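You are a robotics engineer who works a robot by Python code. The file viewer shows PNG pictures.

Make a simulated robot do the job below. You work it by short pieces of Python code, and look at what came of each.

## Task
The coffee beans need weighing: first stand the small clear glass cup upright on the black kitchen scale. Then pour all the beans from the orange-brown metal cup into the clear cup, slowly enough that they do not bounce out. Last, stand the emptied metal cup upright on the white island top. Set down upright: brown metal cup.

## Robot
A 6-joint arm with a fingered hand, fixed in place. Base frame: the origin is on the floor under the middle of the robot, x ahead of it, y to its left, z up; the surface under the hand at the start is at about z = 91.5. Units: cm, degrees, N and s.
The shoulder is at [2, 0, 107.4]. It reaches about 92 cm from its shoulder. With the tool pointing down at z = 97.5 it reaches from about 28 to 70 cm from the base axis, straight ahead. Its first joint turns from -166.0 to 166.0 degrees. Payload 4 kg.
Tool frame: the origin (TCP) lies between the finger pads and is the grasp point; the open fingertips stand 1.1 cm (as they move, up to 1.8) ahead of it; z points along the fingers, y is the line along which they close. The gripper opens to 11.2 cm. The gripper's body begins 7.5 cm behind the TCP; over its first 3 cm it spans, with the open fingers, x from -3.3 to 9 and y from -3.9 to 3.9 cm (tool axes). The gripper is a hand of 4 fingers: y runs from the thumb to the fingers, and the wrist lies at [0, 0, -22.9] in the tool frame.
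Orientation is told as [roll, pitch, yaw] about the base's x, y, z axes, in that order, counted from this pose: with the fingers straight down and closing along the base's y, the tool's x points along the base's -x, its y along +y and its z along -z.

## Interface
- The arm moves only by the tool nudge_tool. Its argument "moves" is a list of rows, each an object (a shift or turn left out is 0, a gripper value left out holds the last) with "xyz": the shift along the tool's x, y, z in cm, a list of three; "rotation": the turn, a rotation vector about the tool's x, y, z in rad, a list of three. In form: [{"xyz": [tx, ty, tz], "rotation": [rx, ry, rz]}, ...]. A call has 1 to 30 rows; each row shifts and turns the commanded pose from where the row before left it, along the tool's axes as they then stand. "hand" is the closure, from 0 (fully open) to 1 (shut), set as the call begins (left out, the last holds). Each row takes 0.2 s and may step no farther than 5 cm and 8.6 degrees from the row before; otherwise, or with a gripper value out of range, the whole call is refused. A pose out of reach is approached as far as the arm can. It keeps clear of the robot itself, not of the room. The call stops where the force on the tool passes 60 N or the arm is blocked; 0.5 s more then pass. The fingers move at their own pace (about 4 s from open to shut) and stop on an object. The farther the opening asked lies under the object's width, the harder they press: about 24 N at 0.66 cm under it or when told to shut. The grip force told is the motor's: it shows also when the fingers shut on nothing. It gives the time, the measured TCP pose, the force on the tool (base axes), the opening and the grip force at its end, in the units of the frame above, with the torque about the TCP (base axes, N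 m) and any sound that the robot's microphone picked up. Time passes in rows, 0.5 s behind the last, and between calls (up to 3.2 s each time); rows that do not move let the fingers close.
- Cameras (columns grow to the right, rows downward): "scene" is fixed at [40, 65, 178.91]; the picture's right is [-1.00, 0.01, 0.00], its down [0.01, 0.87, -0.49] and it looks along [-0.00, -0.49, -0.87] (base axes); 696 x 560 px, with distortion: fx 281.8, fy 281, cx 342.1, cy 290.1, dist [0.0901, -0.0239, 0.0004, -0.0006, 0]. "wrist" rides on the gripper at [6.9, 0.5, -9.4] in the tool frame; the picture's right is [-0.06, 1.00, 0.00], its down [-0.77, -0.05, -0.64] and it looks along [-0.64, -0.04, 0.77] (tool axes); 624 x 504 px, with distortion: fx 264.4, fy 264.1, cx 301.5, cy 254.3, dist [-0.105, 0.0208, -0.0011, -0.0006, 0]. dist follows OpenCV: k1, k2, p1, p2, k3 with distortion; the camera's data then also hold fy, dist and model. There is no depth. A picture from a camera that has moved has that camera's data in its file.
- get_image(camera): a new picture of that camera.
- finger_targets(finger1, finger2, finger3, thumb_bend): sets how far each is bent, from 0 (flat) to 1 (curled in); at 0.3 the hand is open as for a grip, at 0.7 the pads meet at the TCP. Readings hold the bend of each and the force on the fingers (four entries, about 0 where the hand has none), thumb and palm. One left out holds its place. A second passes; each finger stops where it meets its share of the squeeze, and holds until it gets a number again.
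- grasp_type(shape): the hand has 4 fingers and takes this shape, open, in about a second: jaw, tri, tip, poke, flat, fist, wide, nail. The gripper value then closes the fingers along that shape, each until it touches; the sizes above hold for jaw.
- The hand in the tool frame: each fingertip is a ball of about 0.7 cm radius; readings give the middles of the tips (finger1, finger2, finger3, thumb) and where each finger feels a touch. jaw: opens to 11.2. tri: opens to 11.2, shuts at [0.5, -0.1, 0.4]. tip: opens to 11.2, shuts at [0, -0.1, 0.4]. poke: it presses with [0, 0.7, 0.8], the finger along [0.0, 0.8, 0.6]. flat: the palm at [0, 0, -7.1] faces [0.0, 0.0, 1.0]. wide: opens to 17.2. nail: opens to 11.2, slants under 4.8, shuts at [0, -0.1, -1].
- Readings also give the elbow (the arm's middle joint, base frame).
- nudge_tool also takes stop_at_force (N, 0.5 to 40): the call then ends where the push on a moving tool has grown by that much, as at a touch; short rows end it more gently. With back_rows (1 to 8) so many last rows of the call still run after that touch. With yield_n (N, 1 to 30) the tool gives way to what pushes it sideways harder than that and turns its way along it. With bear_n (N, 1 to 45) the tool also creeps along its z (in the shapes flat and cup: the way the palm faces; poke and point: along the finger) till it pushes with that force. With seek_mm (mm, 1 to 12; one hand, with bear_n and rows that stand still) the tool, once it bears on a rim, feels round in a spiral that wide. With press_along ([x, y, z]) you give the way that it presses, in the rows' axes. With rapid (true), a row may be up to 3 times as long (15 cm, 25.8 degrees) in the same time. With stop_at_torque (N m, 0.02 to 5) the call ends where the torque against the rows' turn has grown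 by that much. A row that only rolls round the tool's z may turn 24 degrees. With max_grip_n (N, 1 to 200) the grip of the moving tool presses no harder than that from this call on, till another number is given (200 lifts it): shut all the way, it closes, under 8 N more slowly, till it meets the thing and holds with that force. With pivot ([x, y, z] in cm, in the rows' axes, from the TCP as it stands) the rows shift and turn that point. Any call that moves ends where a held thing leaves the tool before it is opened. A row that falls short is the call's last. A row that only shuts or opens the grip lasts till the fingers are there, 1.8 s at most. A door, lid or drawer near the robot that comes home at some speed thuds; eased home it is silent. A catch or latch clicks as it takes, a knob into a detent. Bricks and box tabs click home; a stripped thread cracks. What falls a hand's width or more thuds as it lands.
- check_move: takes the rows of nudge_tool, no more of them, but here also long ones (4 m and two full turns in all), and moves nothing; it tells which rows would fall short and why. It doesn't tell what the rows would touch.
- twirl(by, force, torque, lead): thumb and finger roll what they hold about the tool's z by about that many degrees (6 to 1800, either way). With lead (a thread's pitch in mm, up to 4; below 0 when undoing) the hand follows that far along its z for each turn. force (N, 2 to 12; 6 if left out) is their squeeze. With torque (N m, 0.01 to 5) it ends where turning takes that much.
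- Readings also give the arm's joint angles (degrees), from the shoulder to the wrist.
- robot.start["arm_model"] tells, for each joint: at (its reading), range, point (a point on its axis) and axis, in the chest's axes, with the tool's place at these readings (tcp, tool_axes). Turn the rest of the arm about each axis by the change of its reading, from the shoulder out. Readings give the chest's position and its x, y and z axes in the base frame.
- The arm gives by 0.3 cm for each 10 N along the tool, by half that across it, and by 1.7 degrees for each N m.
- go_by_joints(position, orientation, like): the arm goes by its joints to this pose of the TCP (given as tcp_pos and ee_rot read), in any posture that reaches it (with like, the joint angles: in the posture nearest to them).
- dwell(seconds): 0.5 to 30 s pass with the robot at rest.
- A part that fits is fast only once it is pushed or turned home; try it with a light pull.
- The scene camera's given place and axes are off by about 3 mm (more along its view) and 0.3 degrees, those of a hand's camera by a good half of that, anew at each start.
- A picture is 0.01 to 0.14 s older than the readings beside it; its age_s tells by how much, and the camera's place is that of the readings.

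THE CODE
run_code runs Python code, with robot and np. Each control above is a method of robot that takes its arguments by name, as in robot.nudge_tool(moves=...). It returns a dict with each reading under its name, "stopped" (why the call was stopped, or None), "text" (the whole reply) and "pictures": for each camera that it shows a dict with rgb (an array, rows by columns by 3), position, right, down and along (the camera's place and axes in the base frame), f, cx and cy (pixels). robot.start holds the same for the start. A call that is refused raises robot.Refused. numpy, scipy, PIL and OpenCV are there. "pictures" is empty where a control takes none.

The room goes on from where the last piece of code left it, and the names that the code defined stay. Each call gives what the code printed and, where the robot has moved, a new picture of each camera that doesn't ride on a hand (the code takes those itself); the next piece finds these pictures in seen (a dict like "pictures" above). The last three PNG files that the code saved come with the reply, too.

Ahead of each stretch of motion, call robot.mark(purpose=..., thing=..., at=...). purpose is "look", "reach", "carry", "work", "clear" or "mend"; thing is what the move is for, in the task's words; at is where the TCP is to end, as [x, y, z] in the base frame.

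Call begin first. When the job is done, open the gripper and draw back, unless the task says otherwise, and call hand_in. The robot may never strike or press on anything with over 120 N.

Request:
begin()

```text
The code runs in /workdir/runs/start0.
time: 0.0
tcp_pos: [29.05, 15.02, 139.18]
ee_rot: [0.1, 0.0, 0.1]
contact_force: [0.1, -0.3, 1.3]
moment: [0.01, 0.03, -0.04]
width: 11.22
grasp_force: 0.1
shape: jaw
bend: [0.3, 0.3, 0.3, 0.3]
finger forces: [0.0, 0.0, 0.0, 0.0, 0.0, 0.0]
fingertips: [[1.86, 6.21, 0.54], [-0.02, 6.17, 0.51], [-1.88, 6.21, 0.45], [0.03, -6.36, 0.34]]
joint angles: [-28.9, 2.1, 0.0, 63.0, 0.1, 114.9, -61.2]
elbow: [6.43, 2.74, 146.19]
chest position: [0.02, -0.0, 107.37]
chest axes: [[1.0, 0.0004, 0.0], [-0.0004, 1.0, 0.0], [0.0, 0.0, 1.0]]
at 0 s; pictures: scene
```

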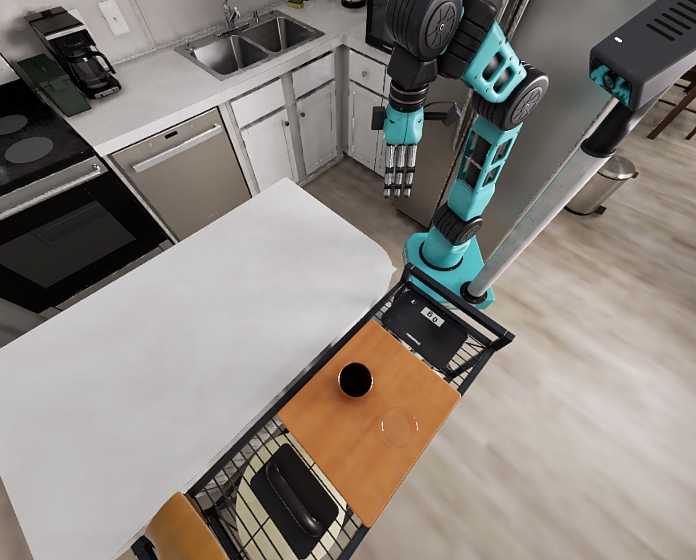

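```python
from PIL import Image
import cv2, json
print(robot.start.keys())
print(robot.start['arm_model'])
s=robot.get_image(camera='scene'); w=robot.get_image(camera='wrist')
S=s['pictures']['scene']; W=w['pictures']['wrist']
for k in S:
    if k!='rgb': print(k,S[k])
for k in W:
    if k!='rgb': print(k,W[k])
Image.fromarray(S['rgb']).crop((260,250,530,530)).resize((1080,1120),Image.LANCZOS).save('s.png')
Image.fromarray(W['rgb']).resize((1248,1008),Image.LANCZOS).save('w.png')
```

```text
dict_keys(['stopped', 'text', 'time', 'tcp_pos', 'ee_rot', 'contact_force', 'moment', 'width', 'grasp_force', 'shape', 'bend', 'finger forces', 'fingertips', 'joint angles', 'elbow', 'chest position', 'chest axes', 'pictures', 'arm_model'])
{'at': [-28.93, 2.13, 0.0, 62.96, 0.13, 114.91, -61.25], 'range': [[-164.0, 164.0], [-84.0, 118.0], [0.0, 0.0], [2.0, 147.0], [-84.0, 84.0], [-115.0, 115.0], [-172.0, 172.0]], 'point': [[2.0, 0.0, -16.47], [2.0, 0.0, 0.0], [2.38, 0.21, 11.65], [6.52, 2.5, 38.68], [22.92, 11.56, 51.49], [29.09, 14.95, 54.77], [29.09, 14.96, 47.77]], 'axis': [[0.0, 0.0, -1.0], [-0.4837, 0.8752, 0.0], [0.0, 0.0, 0.0], [-0.4837, 0.8752, 0.0], [0.3687, 0.2038, -0.9069], [-0.4818, 0.8763, 0.001], [-0.0003, 0.001, -1.0]], 'slides': [False, False, False, False, False, False, False], 'tcp': [29.08, 14.97, 31.89], 'tool_axes': [[-1.0, -0.0009, 0.0003], [-0.0009, 1.0, 0.001], [-0.0003, 0.001, -1.0]]}
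position [ 40.    65.   178.91]
right [-1.    0.01  0.  ]
down [ 0.0087  0.8712 -0.4909]
along [-0.0049 -0.4909 -0.8712]
f 281.8
cx 342.1
cy 290.1
fy 281.0
dist [ 0.0901 -0.0239  0.0004 -0.0006  0.    ]
model radial
age_s 0.105
position [ 22.1   15.58 148.7 ]
right [6.350e-02 9.979e-01 2.000e-04]
down [ 0.7658 -0.0489  0.6413]
along [ 0.6399 -0.0405 -0.7673]
f 264.4
cx 301.5
cy 254.3
fy 264.1
dist [-0.105   0.0208 -0.0011 -0.0006  0.    ]
model radial
age_s 0.041
at 0 s; pictures: s.png, w.png
```

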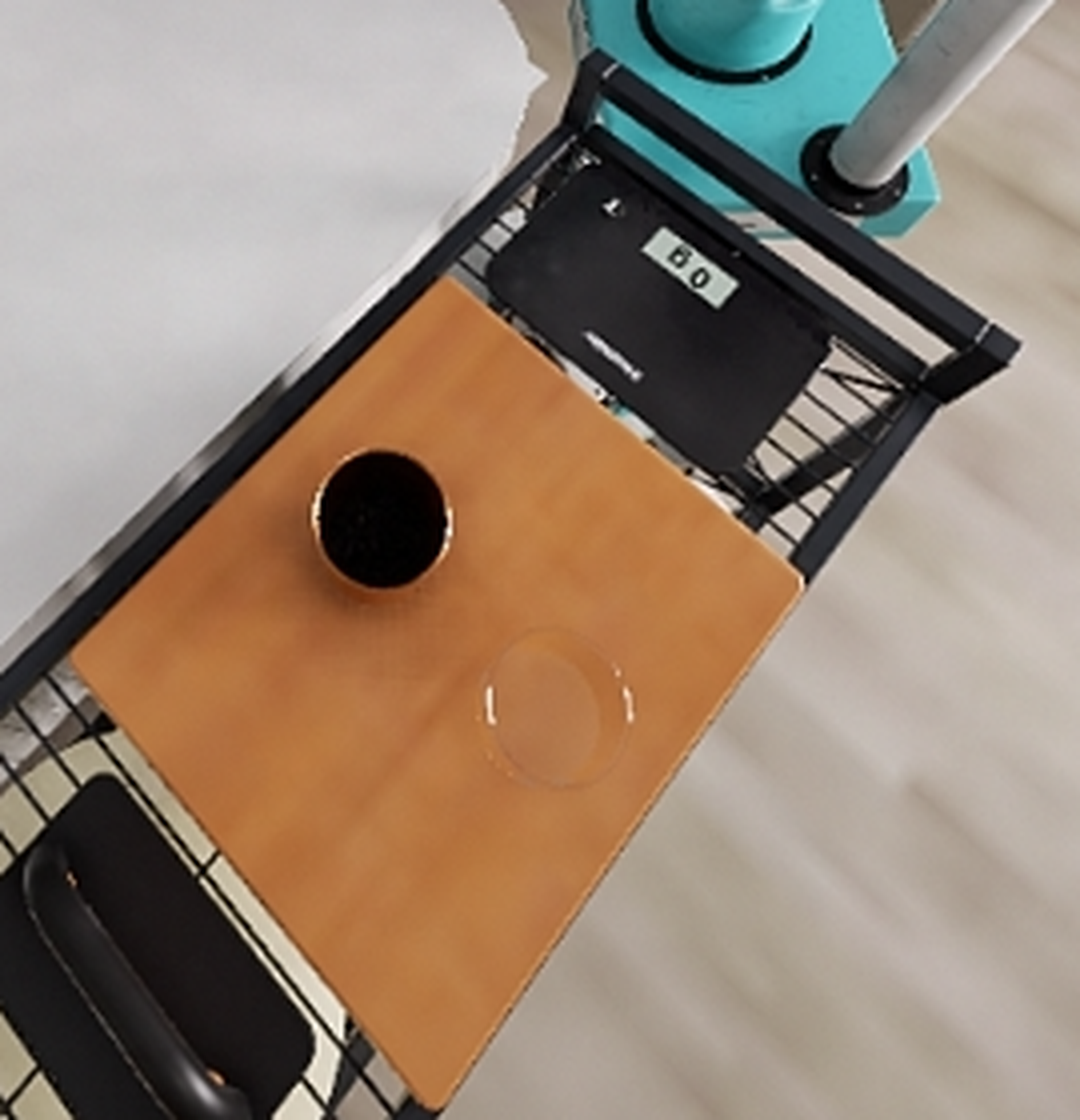

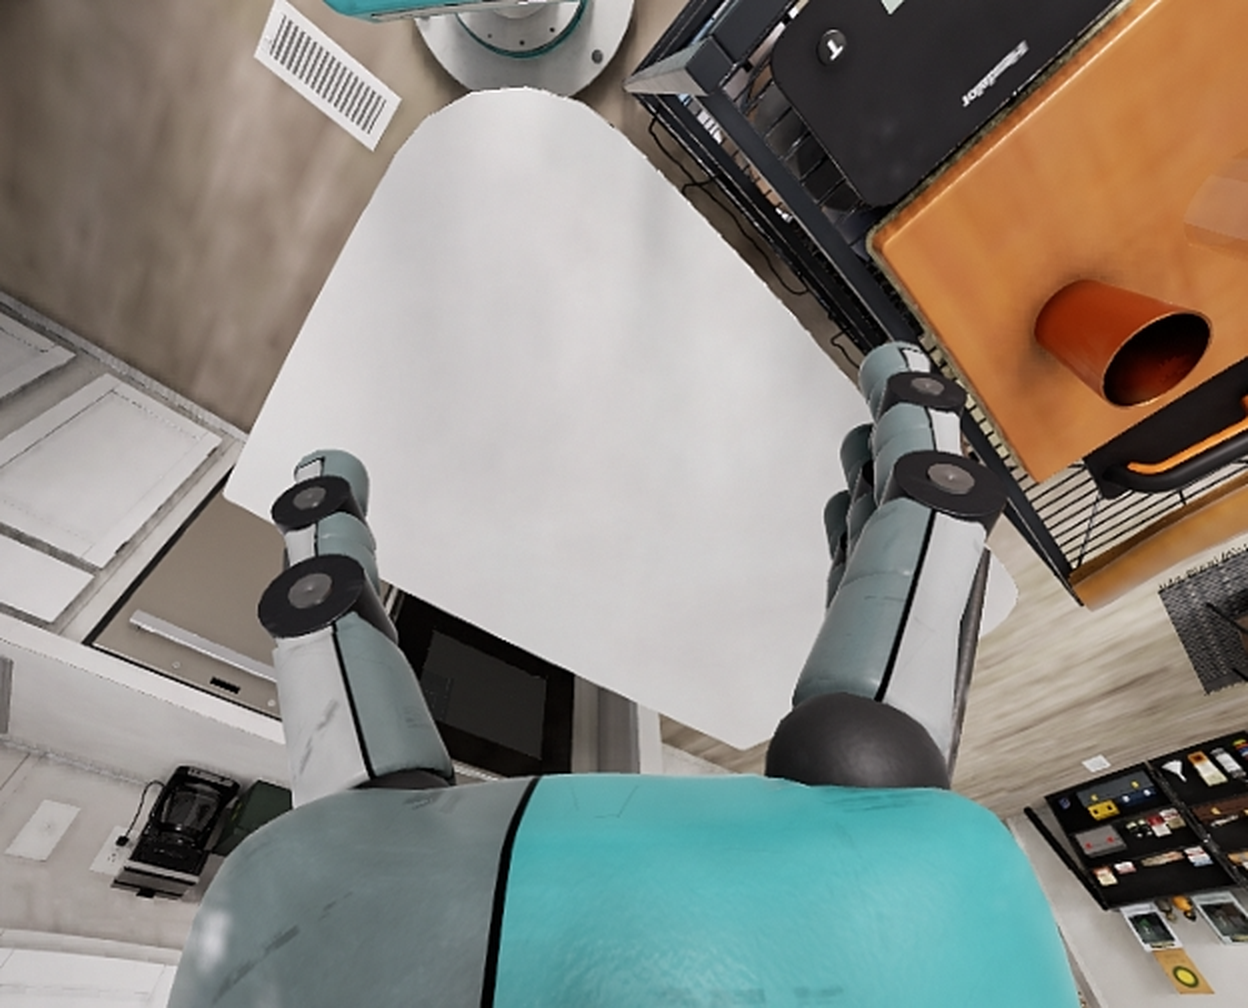

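```python
def K(P): return np.array([[P['f'],0,P['cx']],[0,P['fy'],P['cy']],[0,0,1.]])
def Rc(P): return np.array([P['right'],P['down'],P['along']],float)
def ray(P,uv):
    p=cv2.undistortPointsIter(np.array([[uv]],float),K(P),np.array(P['dist'],float),None,None,(cv2.TERM_CRITERIA_COUNT|cv2.TERM_CRITERIA_EPS,100,1e-9))[0,0]
    d=Rc(P).T@np.array([p[0],p[1],1]); return np.array(P['position'],float),d/np.linalg.norm(d)
def onz(P,uv,z):
    o,d=ray(P,uv); return o+d*(z-o[2])/d[2]
def proj(P,X):
    X=np.atleast_2d(np.array(X,float)); c=(X-np.array(P['position']))@Rc(P).T
    return cv2.projectPoints(c,np.zeros(3),np.zeros(3),K(P),np.array(P['dist'],float))[0][:,0]
def tri(*obs):
    A=np.zeros((3,3));b=np.zeros(3);rs=[]
    for P,uv in obs:
        o,d=ray(P,uv);M=np.eye(3)-np.outer(d,d);A+=M;b+=M@o;rs.append((o,M))
    X=np.linalg.solve(A,b);return X.round(2),[round(float(np.linalg.norm(M@(X-o))),2) for o,M in rs]
def crop(P,box,k,name,gamma=1,pts=None):
    im=P['rgb'].astype(float)/255
    im=(im**gamma*255).astype(np.uint8)
    I=np.array(Image.fromarray(im).crop(box).resize(((box[2]-box[0])*k,(box[3]-box[1])*k),Image.BICUBIC))
    if pts is not None:
        for p in pts:
            cv2.circle(I,(int(round((p[0]+.5-box[0])*k)),int(round((p[1]+.5-box[1])*k))),1,(0,255,0),-1)
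    Image.fromarray(I).save(name)
sc=lambda x,y:(260+x/4-.5,250+y/4-.5)
wc=lambda x,y:(x/2-.5,y/2-.5)
print('board corner near scale/island',tri((S,sc(447,275)),(W,wc(872,238))))
print('board corner far/island',tri((S,sc(70,657)),(W,wc(1040,482))))
print('T',tri((S,sc(613,207)),(W,wc(835,48))))
print('logo ends',tri((S,sc(587,337)),(W,wc(966,100))),tri((S,sc(640,378)),(W,wc(1025,48))))
print('rim center',tri((S,sc(382,519)),(W,wc(1157,358))))
print('island corner',tri((S,(286,177)),(W,wc(224,495))))
crop(W,(480,50,624,230),7,'w.png')
crop(S,(325,350,435,460),10,'s.png')
crop(S,(325,350,385,410),14,'s2.png',gamma=0.4)
```

```text
board corner near scale/island (array([ 31.6 ,  34.27, 108.52]), [0.2, 0.2])
board corner far/island (array([ 54.45,  57.45, 109.08]), [0.07, 0.07])
T (array([ 20.19,  29.48, 109.27]), [0.05, 0.05])
logo ends (array([ 22.96,  38.72, 108.67]), [0.01, 0.01]) (array([ 20.18,  41.54, 108.89]), [0.17, 0.17])
rim center (array([ 37.09,  52.12, 117.77]), [0.08, 0.08])
island corner (array([ 64.14, -43.16,  91.13]), [0.33, 0.33])
at 0 s; pictures: w.png, s.png, s2.png
```

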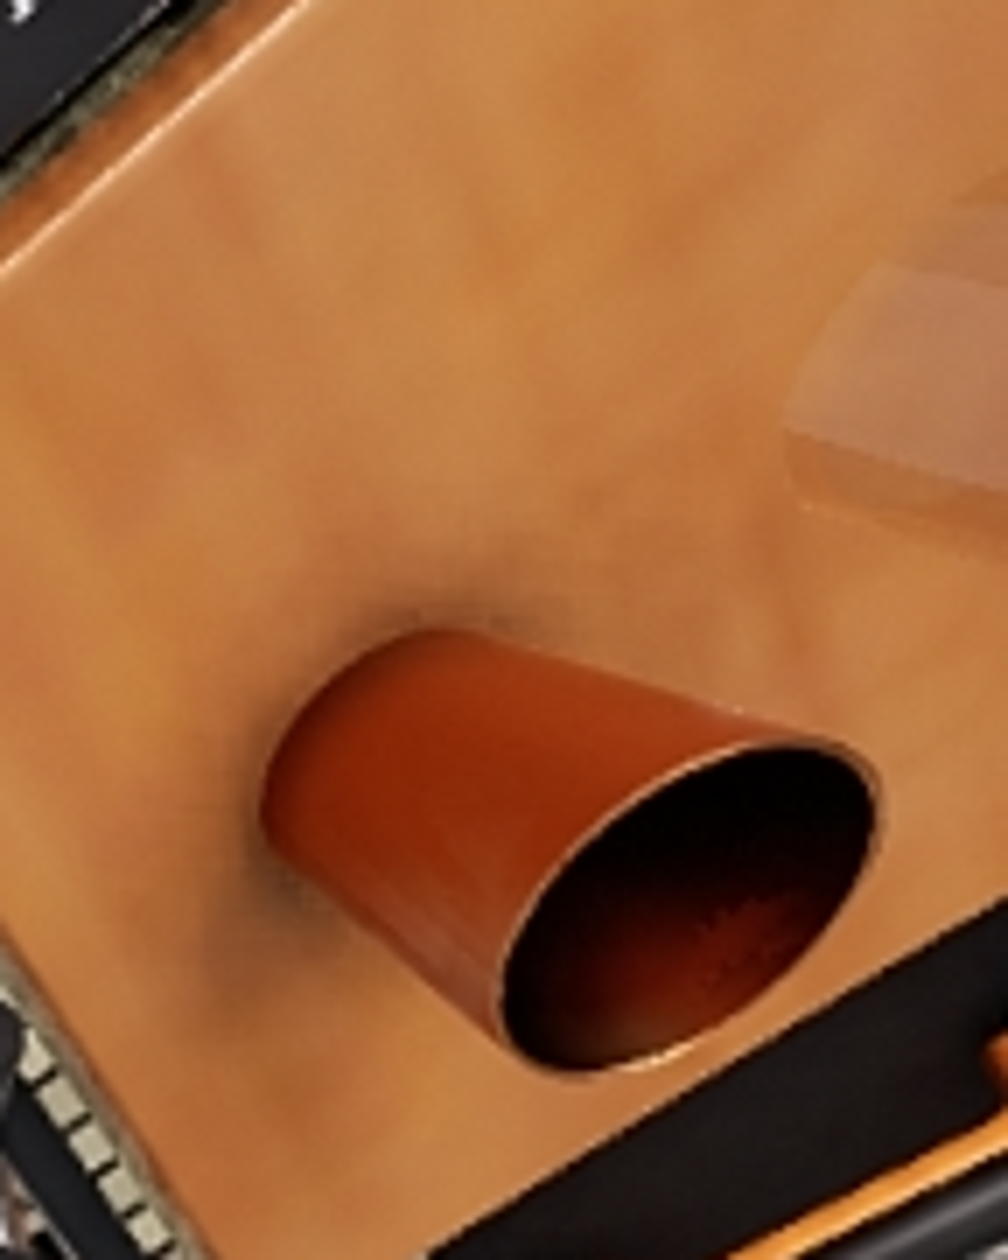

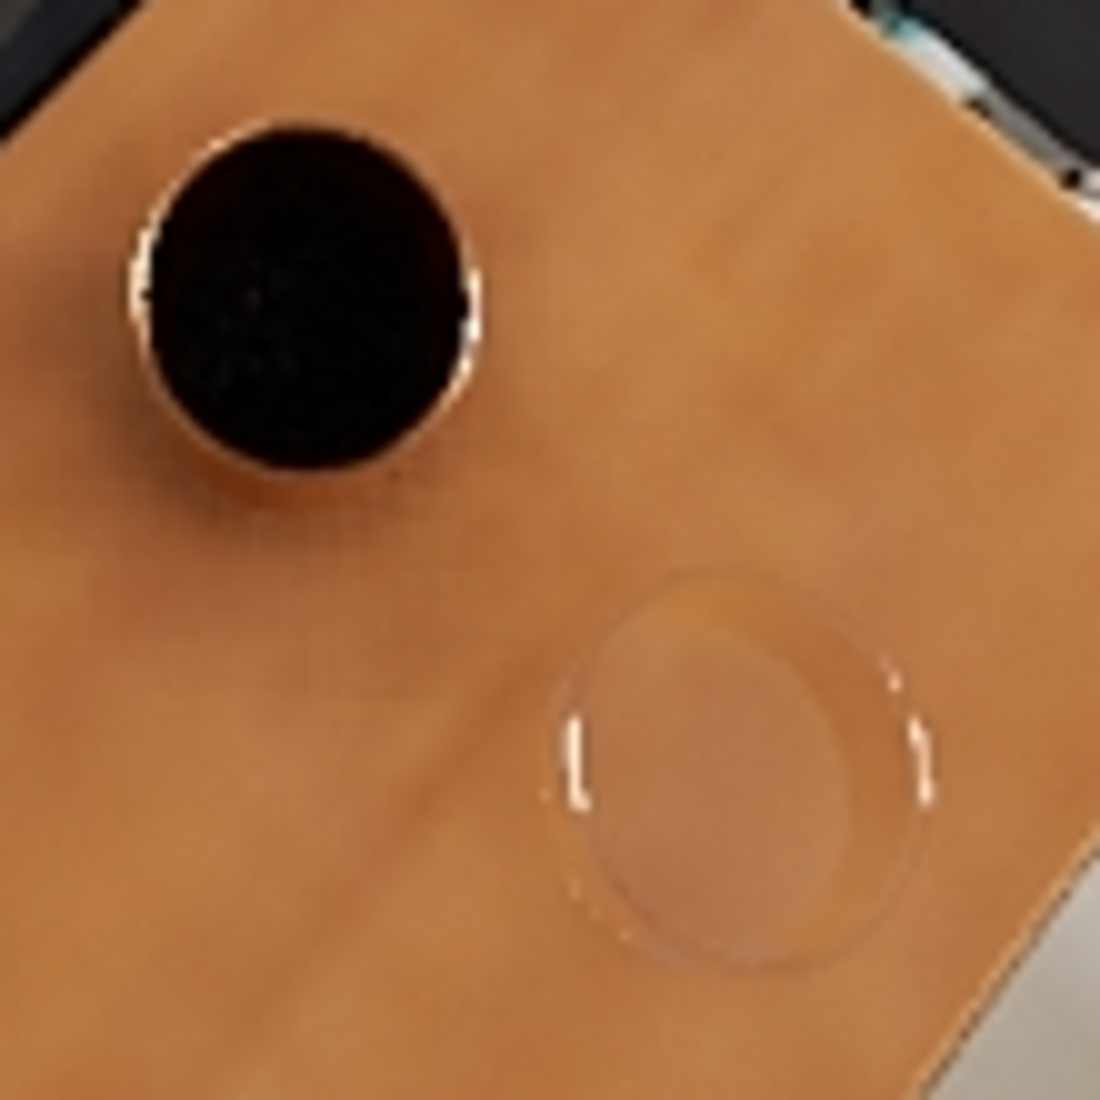

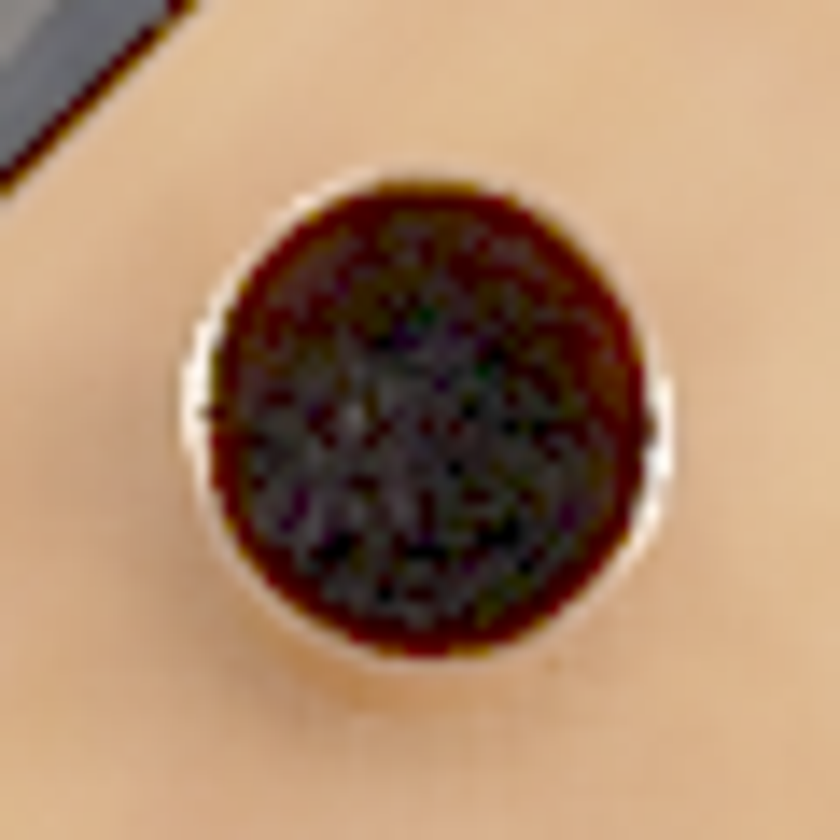

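```python
from scipy.optimize import least_squares
from scipy.spatial.transform import Rotation as Rot, Slerp
np.set_printoptions(suppress=True,precision=2,linewidth=160)
def cc(box,k): return lambda x,y:(box[0]+x/k-.5,box[1]+y/k-.5)
a=cc((480,50),7); b=cc((325,350),10)
def fitc(obs,x0,z=None):
    def r(x):
        zz=x[3] if z is None else z
        return [np.linalg.norm(onz(P,uv,zz)[:2]-x[:2])-x[2] for P,uv in obs]
    o=least_squares(r,x0); return o.x, np.abs(o.fun).max()
mr=[(W,a(*p)) for p in [(497,1000),(530,900),(600,820),(700,756),(800,737),(860,765),(884,820),(850,915),(770,1000),(660,1062),(570,1078),(515,1052)]]+[(S,b(*p)) for p in [(132,285),(175,172),(300,117),(420,165),(482,300),(440,425),(310,480),(185,425)]]
print('metal rim',fitc(mr,[37,52,3.5,118]))
mb=[(W,a(*p)) for p in [(260,810),(280,745),(330,680),(390,638),(440,626),(268,845)]]
for z in (108.5,109,109.5): print('metal base',z,fitc(mb+[(S,b(300,510)),(S,b(230,490))],[37,52,3],z))
gr=[(S,b(*p)) for p in [(568,760),(600,640),(720,567),(830,600),(897,680),(930,790),(890,910),(770,970),(650,925)]]
for z in (114,115,116,117,118,119): print('glass rim',z,fitc(gr,[28,60,4],z))
gb=[(W,a(*p)) for p in [(785,435),(802,505),(810,355),(875,268),(945,205)]]+[(S,b(*p)) for p in [(545,795),(575,890),(625,937)]]
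print('glass base',fitc(gb,[28,60,4],108.9))
gi=[(S,b(*p)) for p in [(680,620),(780,660),(845,760),(840,870),(780,945),(620,630)]]
for z in (109,109.5,110):print('glass inner',fitc(gi,[28,60,4],z))
print('board',[onz(S,sc(*p),108.9) for p in [(447,275),(805,580),(432,1112),(70,657)]])
print('scale',[onz(S,sc(*p),108.9) for p in [(597,160),(838,335),(730,485),(478,280)]])
print('display',[onz(S,sc(*p),108.9) for p in [(660,227),(740,285),(722,309),(642,250)]])
print('island',[onz(S,p,91.5) for p in [(286,177),(380,246),(394,270),(380,297),(300,374),(130,545),(0,350),(0,480)]])
crop(S,(365,250,525,400),7,'s.png',gamma=.6)
crop(W,(290,0,624,260),4,'w.png',gamma=.6)
crop(S,(340,0,696,340),3,'s2.png',gamma=.8)
```

```text
metal rim (array([ 37.2 ,  52.01,   3.59, 117.94]), np.float64(0.21274825422322152))
metal base 108.5 (array([37.37, 52.32,  2.61]), np.float64(0.23599373779340382))
metal base 109 (array([37.29, 52.15,  2.79]), np.float64(0.1151076354500753))
metal base 109.5 (array([37.21, 51.99,  2.99]), np.float64(0.034624352991082574))
glass rim 114 (array([28.27, 60.42,  3.62]), np.float64(0.046221866223811414))
glass rim 115 (array([28.45, 60.49,  3.57]), np.float64(0.04550977458701322))
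glass rim 116 (array([28.63, 60.56,  3.51]), np.float64(0.04479768297360609))
glass rim 117 (array([28.81, 60.63,  3.46]), np.float64(0.04408559135829826))
glass rim 118 (array([28.99, 60.7 ,  3.4 ]), np.float64(0.04337349980770844))
glass rim 119 (array([29.17, 60.77,  3.34]), np.float64(0.04266140826857967))
glass base (array([28.97, 60.67,  3.02]), np.float64(0.23800234170549173))
glass inner (array([28.55, 60.54,  3.32]), np.float64(0.04826049797495102))
glass inner (array([28.63, 60.57,  3.29]), np.float64(0.0479153265786989))
glass inner (array([28.71, 60.6 ,  3.27]), np.float64(0.047570191668701245))
board [array([ 31.84,  34.36, 108.9 ]), array([ 12.45,  53.59, 108.9 ]), array([ 35.35,  76.68, 108.9 ]), array([ 54.55,  57.39, 108.9 ])]
scale [array([ 20.66,  25.54, 108.9 ]), array([  6.96,  38.69, 108.9 ]), array([ 15.65,  48.25, 108.9 ]), array([ 29.78,  34.74, 108.9 ])]
display [array([ 17.05,  30.87, 108.9 ]), array([ 12.49,  35.19, 108.9 ]), array([ 13.98,  36.89, 108.9 ]), array([ 18.53,  32.6 , 108.9 ])]
island [array([ 64.2 , -43.21,  91.5 ]), array([24.56, -3.86, 91.5 ]), array([20.23,  7.38, 91.5 ]), array([26.25, 18.66, 91.5 ]), array([52.52, 44.8 , 91.5 ]), array([87.73, 81.1 , 91.5 ]), array([141.3 ,  35.17,  91.5 ]), array([123.07,  67.96,  91.5 ])]
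at 0 s; pictures: s.png, w.png, s2.png
```

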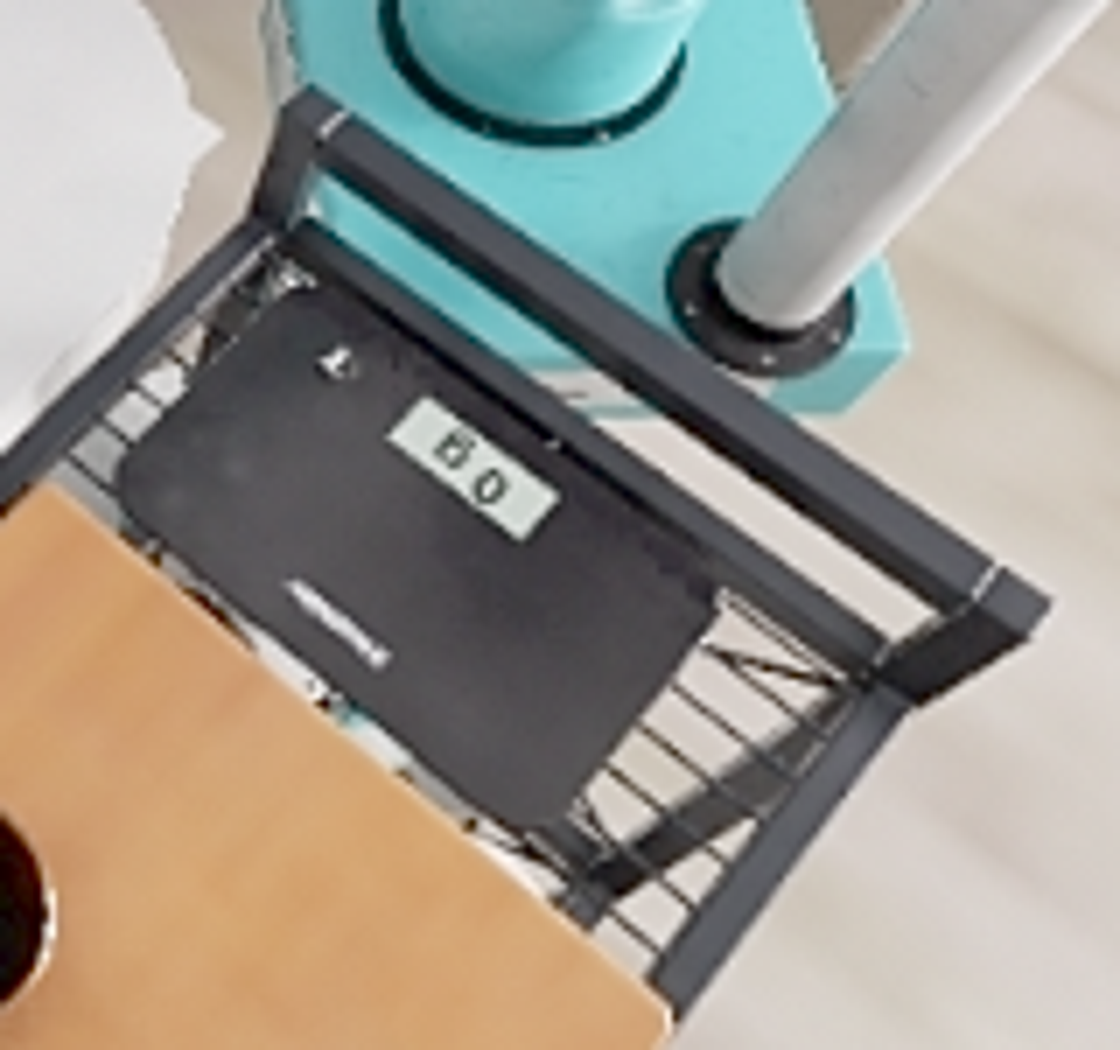

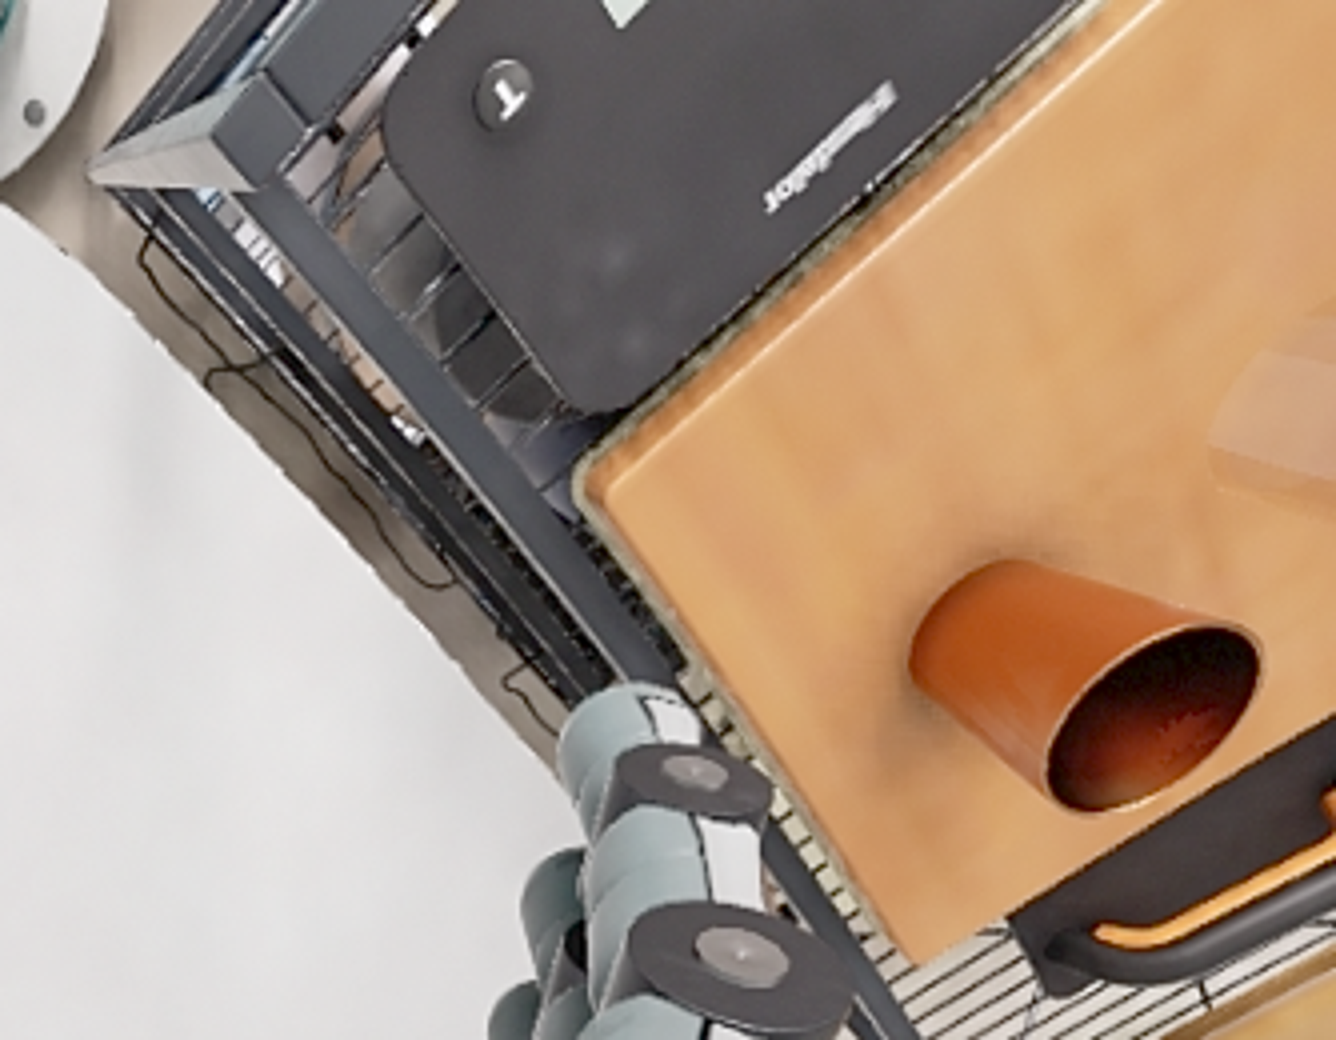

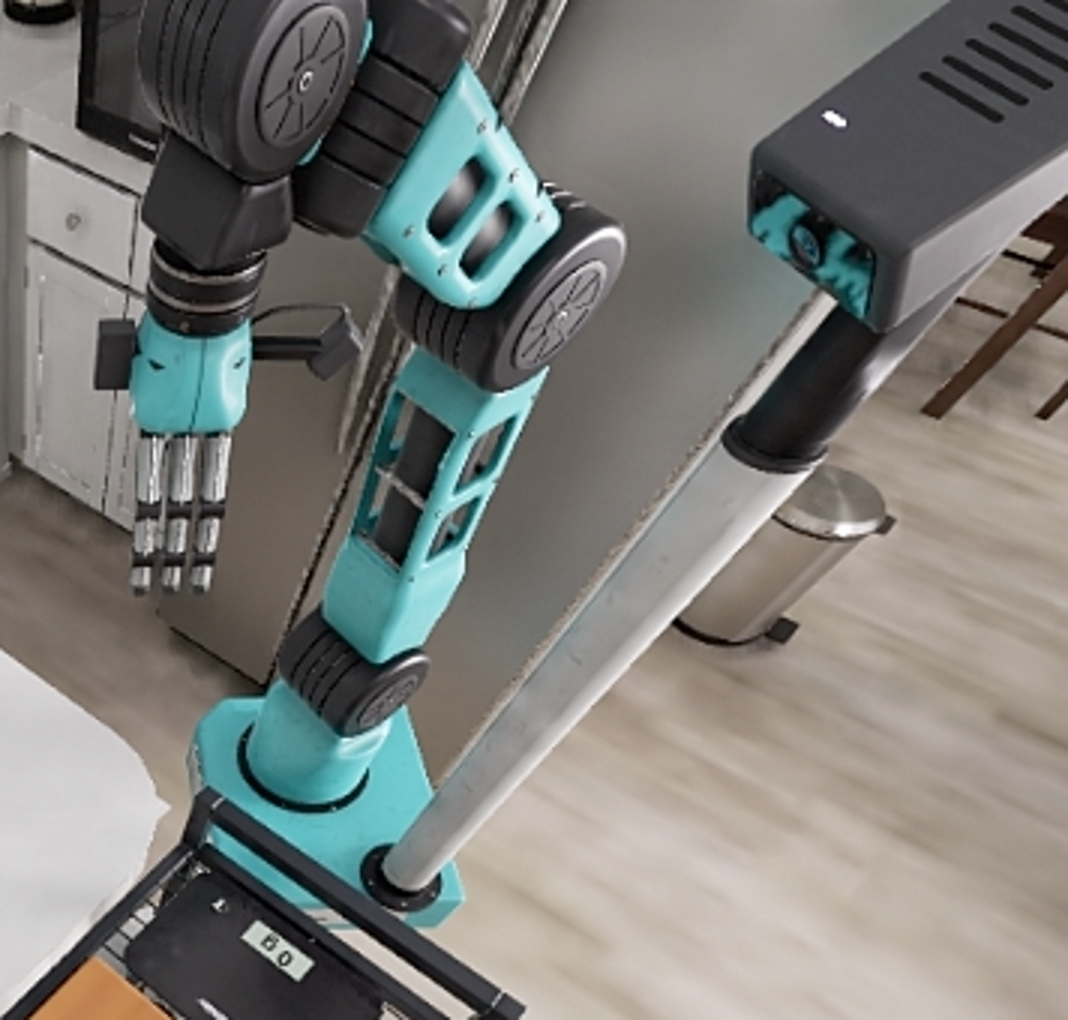

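```python
a=cc((290,0),4); b=cc((365,250),7)
print('post',tri((S,b(310,85)),(W,a(213,137))),tri((S,b(345,112)),(W,a(262,72))),tri((S,b(320,140)),(W,a(308,125))))
print('disp corner',tri((S,b(388,437)),(W,a(622,28))))
print('rail',tri((S,b(250,215)),(W,a(240,195))))
for z in (114,115,116,117): print(z,[onz(S,b(*p),z) for p in [(310,85),(320,140),(1052,600),(1030,635),(975,595)]])
print('pole base',onz(S,b(770,280),91), 'robot base',onz(S,(440,252),91))
AM=robot.start['arm_model']; CH=np.array(robot.start['chest position'])
q0=np.array(AM['at']); PT=np.array(AM['point']); AX=np.array(AM['axis']); RG=np.array(AM['range'])
R0=Rot.from_matrix(np.array(AM['tool_axes']).T).as_matrix(); T0=np.array(AM['tcp'])
idx=[0,1,3,4,5,6]
def fk(q,full=False):
    R=np.eye(3);t=np.zeros(3);pts=[]
    for i in range(7):
        pts.append(R@PT[i]+t+CH)
        if i==2: continue
        Ri=Rot.from_rotvec(AX[i]/np.linalg.norm(AX[i])*np.radians(q[i]-q0[i])).as_matrix()
        t=t+R@(PT[i]-Ri@PT[i]);R=R@Ri
    if full: return R@T0+t+CH,R@R0,np.array(pts)
    return R@T0+t+CH,R@R0
def ik(p,R,qs):
    def r(x):
        q=np.zeros(7);q[idx]=x;pp,RR=fk(q)
        return np.r_[pp-p,30*Rot.from_matrix(RR@R.T).as_rotvec()]
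    x0=np.clip(np.array(qs,float)[idx],RG[idx,0]+.01,RG[idx,1]-.01)
    o=least_squares(r,x0,bounds=(RG[idx,0],RG[idx,1]));q=np.zeros(7);q[idx]=o.x
    return q,round(float(np.linalg.norm(o.fun)),2)
RD=np.diag([-1.,1,-1])
def Rof(e): return Rot.from_euler('xyz',e,degrees=True).as_matrix()@RD
def eof(R): return Rot.from_matrix(R@RD).as_euler('xyz',degrees=True)
def Rgrip(az,al):  # camera up / outward
    az,al=np.radians([az,al]);f=np.array([np.cos(az),np.sin(az),0]);u=np.array([0,0,1.])
    z=f*np.cos(al)-u*np.sin(al);x=f*np.sin(al)+u*np.cos(al)
    return np.array([x,np.cross(z,x),z]).T
qs=[-60,30,0,70,0,50,90]
for al in (30,45,60,70):
  for az in (66,80,90):
    print('glass',al,az,ik(np.array([28.8,60.6,114]),Rgrip(az,al),qs),ik(np.array([28.8,60.6,122]),Rgrip(az,al),qs)[1],ik(np.array([19,37.5,114]),Rgrip(az,al),qs))
for al in (10,20,30,45):
  for az in (30,45,56,70):
    print('metal',al,az,ik(np.array([37.2,52,114]),Rgrip(az,al),qs))
```

```text
post (array([ 21.15,  19.93, 114.65]), [0.01, 0.01]) (array([ 19.85,  21.16, 114.52]), [0.05, 0.05]) (array([ 21.  ,  22.41, 114.46]), [0.02, 0.02])
disp corner (array([ 18.61,  32.64, 109.03]), [0.03, 0.03])
rail (array([ 22.5 ,  21.71, 107.76]), [0.06, 0.06])
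114 [array([ 20.95,  19.48, 114.  ]), array([ 20.88,  22.11, 114.  ]), array([ -1.01,  41.07, 114.  ]), array([  0.09,  42.31, 114.  ]), array([  1.44,  40.91, 114.  ])]
115 [array([ 21.24,  20.18, 115.  ]), array([ 21.18,  22.77, 115.  ]), array([ -0.37,  41.44, 115.  ]), array([  0.7 ,  42.66, 115.  ]), array([  2.03,  41.28, 115.  ])]
116 [array([ 21.54,  20.88, 116.  ]), array([ 21.47,  23.43, 116.  ]), array([  0.26,  41.81, 116.  ]), array([  1.32,  43.01, 116.  ]), array([  2.62,  41.65, 116.  ])]
117 [array([ 21.83,  21.58, 117.  ]), array([ 21.77,  24.09, 117.  ]), array([  0.89,  42.18, 117.  ]), array([  1.93,  43.36, 117.  ]), array([  3.22,  42.02, 117.  ])]
pole base [-7.16 15.68 91.  ] robot base [ 1.83 -0.96 91.  ]
glass 30 66 (array([-66.26,  25.69,   0.  , 101.66,   0.22,  -7.34,  90.16]), 0.0) 0.0 (array([-64.93,  -6.44,   0.  , 147.  ,  -1.  , -20.49,  89.11]), 0.05)
glass 30 80 (array([-57.23,  27.3 ,   0.  ,  99.38, -19.65,  -4.35,  76.59]), 0.0) 0.0 (array([-42.09,  -2.76,   0.  , 146.06, -33.33, -14.4 ,  59.43]), 0.0)
glass 30 90 (array([-51.81,  30.26,   0.  ,  94.89, -32.38,   0.98,  69.15]), 0.0) 0.0 (array([-32.74,   1.93,   0.  , 143.39, -47.07,  -5.77,  45.96]), 0.0)
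glass 45 66 (array([-66.23,  27.66,   0.  ,  88.36,   0.16,  18.99,  90.11]), 0.0) 0.0 (array([-65.22,  -6.53,   0.  , 135.84,  -0.56,   5.7 ,  89.5 ]), 0.0)
glass 45 80 (array([-59.44,  28.92,   0.  ,  86.4 , -15.42,  20.87,  80.75]), 0.0) 0.0 (array([-50.62,  -4.68,   0.  , 134.71, -20.53,   8.36,  71.4 ]), 0.0)
glass 45 90 (array([-55.09,  31.36,   0.  ,  82.45, -26.38,  24.39,  75.31]), 0.0) 0.0 (array([-42.72,  -1.66,   0.  , 132.55, -32.19,  12.75,  60.46]), 0.0)
glass 60 66 (array([-66.21,  33.72,   0.  ,  70.54,   0.14,  45.76,  90.07]), 0.0) 0.0 (array([-65.4 ,  -2.49,   0.  , 123.9 ,  -0.35,  28.6 ,  89.64]), 0.0)
glass 60 80 (array([-61.43,  34.74,   0.  ,  68.77, -13.51,  47.01,  83.74]), 0.0) 0.0 (array([-56.9 ,  -1.54,   0.  , 123.09, -13.07,  29.83,  76.31]), 0.0)
glass 60 90 (array([-58.19,  36.83,   0.  ,  65.07, -23.93,  49.46,  80.38]), 0.0) 0.0 (array([-51.66,   0.13,   0.  , 121.59, -21.47,  32.04,  67.37]), 0.0)
glass 70 66 (array([-66.2 ,  40.48,   0.  ,  54.7 ,   0.15,  64.83,  90.04]), 0.0) 0.0 (array([-65.49,   1.67,   0.  , 115.8 ,  -0.25,  42.55,  89.68]), 0.0)
glass 70 80 (array([-62.4 ,  41.55,   0.  ,  52.67, -14.71,  65.96,  86.87]), 0.0) 1.51 (array([-60.21,   2.21,   0.  , 115.25,  -9.16,  43.28,  77.62]), 0.0)
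glass 70 90 (array([-59.53,  44.16,   0.  ,  47.57, -28.26,  68.51,  87.62]), 0.0) 2.6 (array([-56.78,   3.19,   0.  , 114.24, -15.27,  44.62,  69.24]), 0.0)
metal 10 30 (array([-77.21,  33.37,   0.  , 111.14,  53.74, -26.34, 131.81]), 0.0)
metal 10 45 (array([-67.33,  27.66,   0.  , 118.4 ,  29.81, -41.2 , 114.77]), 0.0)
metal 10 56 (array([-55.82,  25.65,   0.  , 120.06,  -0.27, -45.7 ,  89.78]), 0.0)
metal 10 70 (array([-41.87,  28.75,   0.  , 117.32, -36.44, -38.57,  59.98]), 0.0)
metal 20 30 (array([-75.  ,  28.97,   0.  , 107.42,  43.26, -14.19, 121.88]), 0.0)
metal 20 45 (array([-65.34,  23.96,   0.  , 114.08,  21.16, -25.24, 106.6 ]), 0.0)
metal 20 56 (array([-55.84,  22.63,   0.  , 115.54,  -0.18, -28.15,  89.86]), 0.0)
metal 20 70 (array([-44.08,  24.79,   0.  , 113.1 , -26.6 , -23.42,  69.31]), 0.0)
metal 30 30 (array([-72.52,  26.72,   0.  , 101.84,  35.82,  -0.38, 114.91]), 0.0)
metal 30 45 (array([-63.75,  22.39,   0.  , 107.87,  16.34,  -8.53, 102.12]), 0.0)
metal 30 56 (array([-55.85,  21.36,   0.  , 109.17,  -0.14, -10.52,  89.9 ]), 0.0)
metal 30 70 (array([-45.99,  23.06,   0.  , 107.  , -20.82,  -7.25,  74.69]), 0.0)
metal 45 30 (array([-68.61,  26.97,   0.  ,  90.43,  28.39,  21.94, 108.03]), 0.0)
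metal 45 45 (array([-61.66,  23.57,   0.  ,  95.52,  12.21,  16.78,  98.37]), 0.0)
metal 45 56 (array([-55.87,  22.82,   0.  ,  96.6 ,  -0.1 ,  15.59,  89.93]), 0.0)
metal 45 70 (array([-48.58,  24.07,   0.  ,  94.79, -15.72,  17.56,  79.35]), 0.0)
at 0 s; pictures: none, as the robot has not moved
```

```python
def ony(P,uv,y):
    o,d=ray(P,uv); return o+d*(y-o[1])/d[1]
c=cc((340,0),3)
p_s=np.array(robot.start['tcp_pos']);R_s=Rof(robot.start['ee_rot'])
for n,p in [('cam a',(345,305)),('cam b',(365,350)),('cam c',(322,380)),('cam d',(305,360)),('box',(95,388)),('box',(99,320)),('j6 l',(138,60)),('j6 r',(368,30))]:
    print(n,R_s.T@(ony(S,c(*p),15.3)-p_s))
for n,p in [('pole top',(775,450)),('lens',(805,245)),('head fl',(750,230)),('head fr',(878,332)),('head top',(752,150))]:
    print(n,[ony(S,c(*p),y) for y in (12,15.7,19.5)])
def smooth(t): return t*t*(3-2*t)
def seg(p0,R0_,p1,R1,n,ease=True,via=None):
    sl=Slerp([0,1],Rot.from_matrix([R0_,R1]));out=[]
    for i in range(1,n+1):
        t=i/n; t=smooth(t) if ease else t
        p=(1-t)*p0+t*p1 if via is None else (1-t)**2*p0+2*t*(1-t)*np.array(via)+t*t*p1
        out.append((p,sl(t).as_matrix()))
    return out
def rows_of(poses,p,R):
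    rows=[]
    for pp,RR in poses:
        rows.append({'xyz':(R.T@(pp-p)).tolist(),'rotation':Rot.from_matrix(R.T@RR).as_rotvec().tolist()});p,R=pp,RR
    return rows
def stat(rows): return len(rows),round(max(np.linalg.norm(r['xyz']) for r in rows),2),round(max(np.degrees(np.linalg.norm(r['rotation'])) for r in rows),2)
CR=Rc(W)@R_s; CP=R_s.T@(np.array(W['position'])-p_s)
def wcam(p,R):
    P=dict(W);M=CR@R.T;P.update(position=p+R@CP,right=M[0],down=M[1],along=M[2]);return P
G=np.array([28.8,60.6,113.5]);Rg=Rgrip(80,55)
pre=G-Rg[:,2]*11
path=seg(p_s,R_s,pre,Rg,20,via=[28,36,136])
q=q0
for p,R in path:
    q,e=ik(p,R,q);print(p,q,e,proj(wcam(p,R),G)[0],fk(q,True)[2][3])
rows=rows_of(path,p_s,R_s);print(stat(rows));print(robot.check_move(moves=rows)['text'])
```

```text
cam a [  7.69   0.32 -13.47]
cam b [  9.65   0.32 -11.13]
cam c [ 7.8   0.31 -9.55]
cam d [  6.46   0.31 -10.7 ]
box [-5.33  0.29 -9.39]
box [ -5.46   0.29 -13.03]
j6 l [ -4.8    0.31 -23.28]
j6 r [  4.81   0.33 -24.04]
pole top [array([-11.26,  12.  , 140.93]), array([ -7.68,  15.7 , 143.58]), array([ -4. ,  19.5, 146.3])]
lens [array([ -3.44,  12.  , 152.99]), array([ -0.4,  15.7, 154.8]), array([  2.71,  19.5 , 156.66])]
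head fl [array([  0.03,  12.  , 153.8 ]), array([  2.82,  15.7 , 155.55]), array([  5.69,  19.5 , 157.35])]
head fr [array([-11.3 ,  12.  , 148.28]), array([ -7.72,  15.7 , 150.42]), array([ -4.04,  19.5 , 152.62])]
head top [array([  2.57,  12.  , 157.29]), array([  5.18,  15.7 , 158.8 ]), array([  7.86,  19.5 , 160.35])]
[ 29.03  15.32 139.13] [-29.52   2.2    0.    63.16   0.88 114.66 -60.69] 0.0 [653.21  96.39] [  6.56   2.57 146.04]
[ 28.99  16.19 138.99] [-30.82   2.79   0.    62.76   2.84 114.59 -59.17] 0.0 [649.04  84.75] [  6.84   2.88 145.99]
[ 28.93  17.56 138.76] [-32.82   3.71   0.    62.16   6.02 114.39 -56.91] 0.0 [640.7   67.22] [  7.25   3.38 145.89]
[ 28.84  19.36 138.41] [-35.35   4.92   0.    61.42  10.39 113.94 -54.22] 0.0 [626.59  46.07] [  7.76   4.07 145.75]
[ 28.74  21.51 137.93] [-38.27   6.38   0.    60.59  15.99 113.16 -51.45] 0.0 [605.35  24.17] [  8.31   4.97 145.56]
[ 28.63  23.96 137.33] [-41.5    8.1    0.    59.65  22.94 112.02 -48.99] 0.0 [576.64   4.69] [  8.88   6.07 145.3 ]
[ 28.52  26.64 136.57] [-44.93  10.12   0.    58.49  31.39 110.58 -47.28] 0.0 [541.61  -9.57] [  9.45   7.41 144.96]
[ 28.4   29.47 135.66] [-48.46  12.56   0.    56.88  41.45 109.   -46.67] 0.0 [502.68 -16.83] [ 10.03   9.05 144.48]
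[ 28.29  32.39 134.61] [-51.91  15.54   0.    54.53  52.86 107.54 -47.25] 0.0 [462.78 -16.5 ] [ 10.65  11.02 143.8 ]
[ 28.19  35.35 133.42] [-55.04  19.1    0.    51.25  64.94 106.38 -48.67] 0.0 [424.64  -8.97] [ 11.32  13.3  142.86]
[ 28.09  38.28 132.12] [-57.72  23.1    0.    47.11  76.77 105.53 -50.28] 0.0 [390.39   4.76] [ 11.99  15.78 141.64]
[ 28.01  41.12 130.73] [-59.83  27.33   0.    41.96  84.   104.97 -47.99] 0.4 [361.44  23.27] [ 12.65  18.28 140.17]
[ 27.93  43.82 129.29] [-61.61  31.64   0.    35.82  84.   104.27 -39.12] 1.45 [338.52  44.81] [ 13.21  20.72 138.49]
[ 27.87  46.32 127.86] [-63.33  35.94   0.    29.64  84.   103.19 -30.76] 2.28 [321.67  67.63] [ 13.61  23.07 136.64]
[ 27.82  48.58 126.47] [-64.92  40.1    0.    23.65  84.   101.86 -23.14] 2.88 [310.4   90.04] [ 13.83  25.24 134.69]
[ 27.77  50.53 125.2 ] [-66.32  43.94   0.    18.1   84.   100.43 -16.47] 3.26 [303.81 110.65] [ 13.92  27.14 132.76]
[ 27.74  52.14 124.11] [-67.49  47.28   0.    13.29  84.    99.06 -10.97] 3.45 [300.72 128.25] [ 13.91  28.7  130.99]
[ 27.72  53.35 123.26] [-68.38  49.89   0.     9.52  84.    97.9   -6.83] 3.52 [299.85 141.86] [ 13.85  29.85 129.55]
[ 27.71  54.12 122.71] [-68.95  51.59   0.     7.09  84.    97.12  -4.21] 3.53 [299.98 150.6 ] [ 13.78  30.57 128.59]
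[ 27.7   54.39 122.51] [-69.15  52.19   0.     6.23  84.    96.84  -3.3 ] 3.52 [300.16 153.67] [ 13.75  30.81 128.24]
(20, np.float64(3.21), np.float64(7.81))
would fall short: row 12, 13, 14, 15, 16, 17, 18, 19 (row 12: joint 4 at its end (1 is at the shoulder); short by 0.7 cm and 2.0 degrees; another posture of the arm reaches the last pose)
fingertips at the last pose, as now bent (base frame): [[34.2, 55.1, 123.3], [33.9, 53.5, 122.2], [33.7, 52.0, 121.1], [21.5, 55.6, 122.4]]
at 0 s; pictures: scene
```

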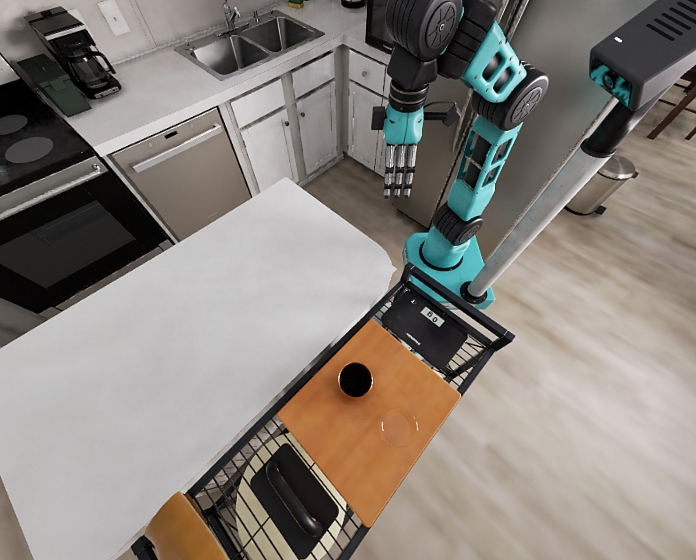

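```python
p1=np.array([26.3,46.0,127.0])
q1,e=ik(p1,Rg,[-58,10,0,85,-13,45,80]);print(q1,e)
for t in np.linspace(0,1,6):
    p,R,pts=fk(q0+(q1-q0)*t,True);print(p,pts[3],pts[5])
robot.mark(purpose='reach',thing='small clear glass cup',at=G.tolist())
r=robot.go_by_joints(position=p1.tolist(),orientation=eof(Rg).tolist(),like=q1.tolist())
print(r['text'])
W1=robot.get_image(camera='wrist')['pictures']['wrist']
crop(W1,(0,0,624,504),2,'w.png')
```

```text
[-51.64   9.25   0.    86.77 -24.87  49.62  85.59] 0.0
[ 29.1   14.97 139.26] [  6.54   2.5  146.05] [ 29.11  14.95 162.14]
[ 32.08  20.19 136.41] [  7.13   3.38 145.91] [ 29.57  19.   159.12]
[ 33.47  26.38 133.69] [  7.6    4.36 145.75] [ 29.25  22.97 155.91]
[ 32.99  33.11 131.14] [  7.94   5.43 145.56] [ 28.17  26.72 152.58]
[ 30.55  39.83 128.87] [  8.13   6.58 145.35] [ 26.41  30.12 149.17]
[ 26.3  46.  127. ] [  8.18   7.78 145.11] [ 24.03  33.07 145.74]
time: 3.3
tcp_pos: [26.18, 46.0, 127.1]
ee_rot: [-0.4, 35.0, -100.2]
contact_force: [0.0, -0.2, -0.4]
moment: [0.0, -0.03, -0.01]
width: 11.22
grasp_force: 0.0
shape: jaw
bend: [0.3, 0.3, 0.3, 0.3]
finger forces: [0.1, 0.0, 0.0, 0.1, 0.0, 0.0]
fingertips: [[1.86, 6.21, 0.54], [-0.02, 6.17, 0.51], [-1.88, 6.21, 0.45], [0.03, -6.36, 0.34]]
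joint angles: [-51.6, 9.3, 0.0, 86.8, -25.1, 49.5, 85.7]
elbow: [8.1, 7.71, 145.29]
chest position: [0.02, -0.0, 107.37]
chest axes: [[1.0, 0.0, 0.0], [0.0, 1.0, 0.0], [0.0, 0.0, 1.0]]
at 3 s; pictures: scene, w.png
```

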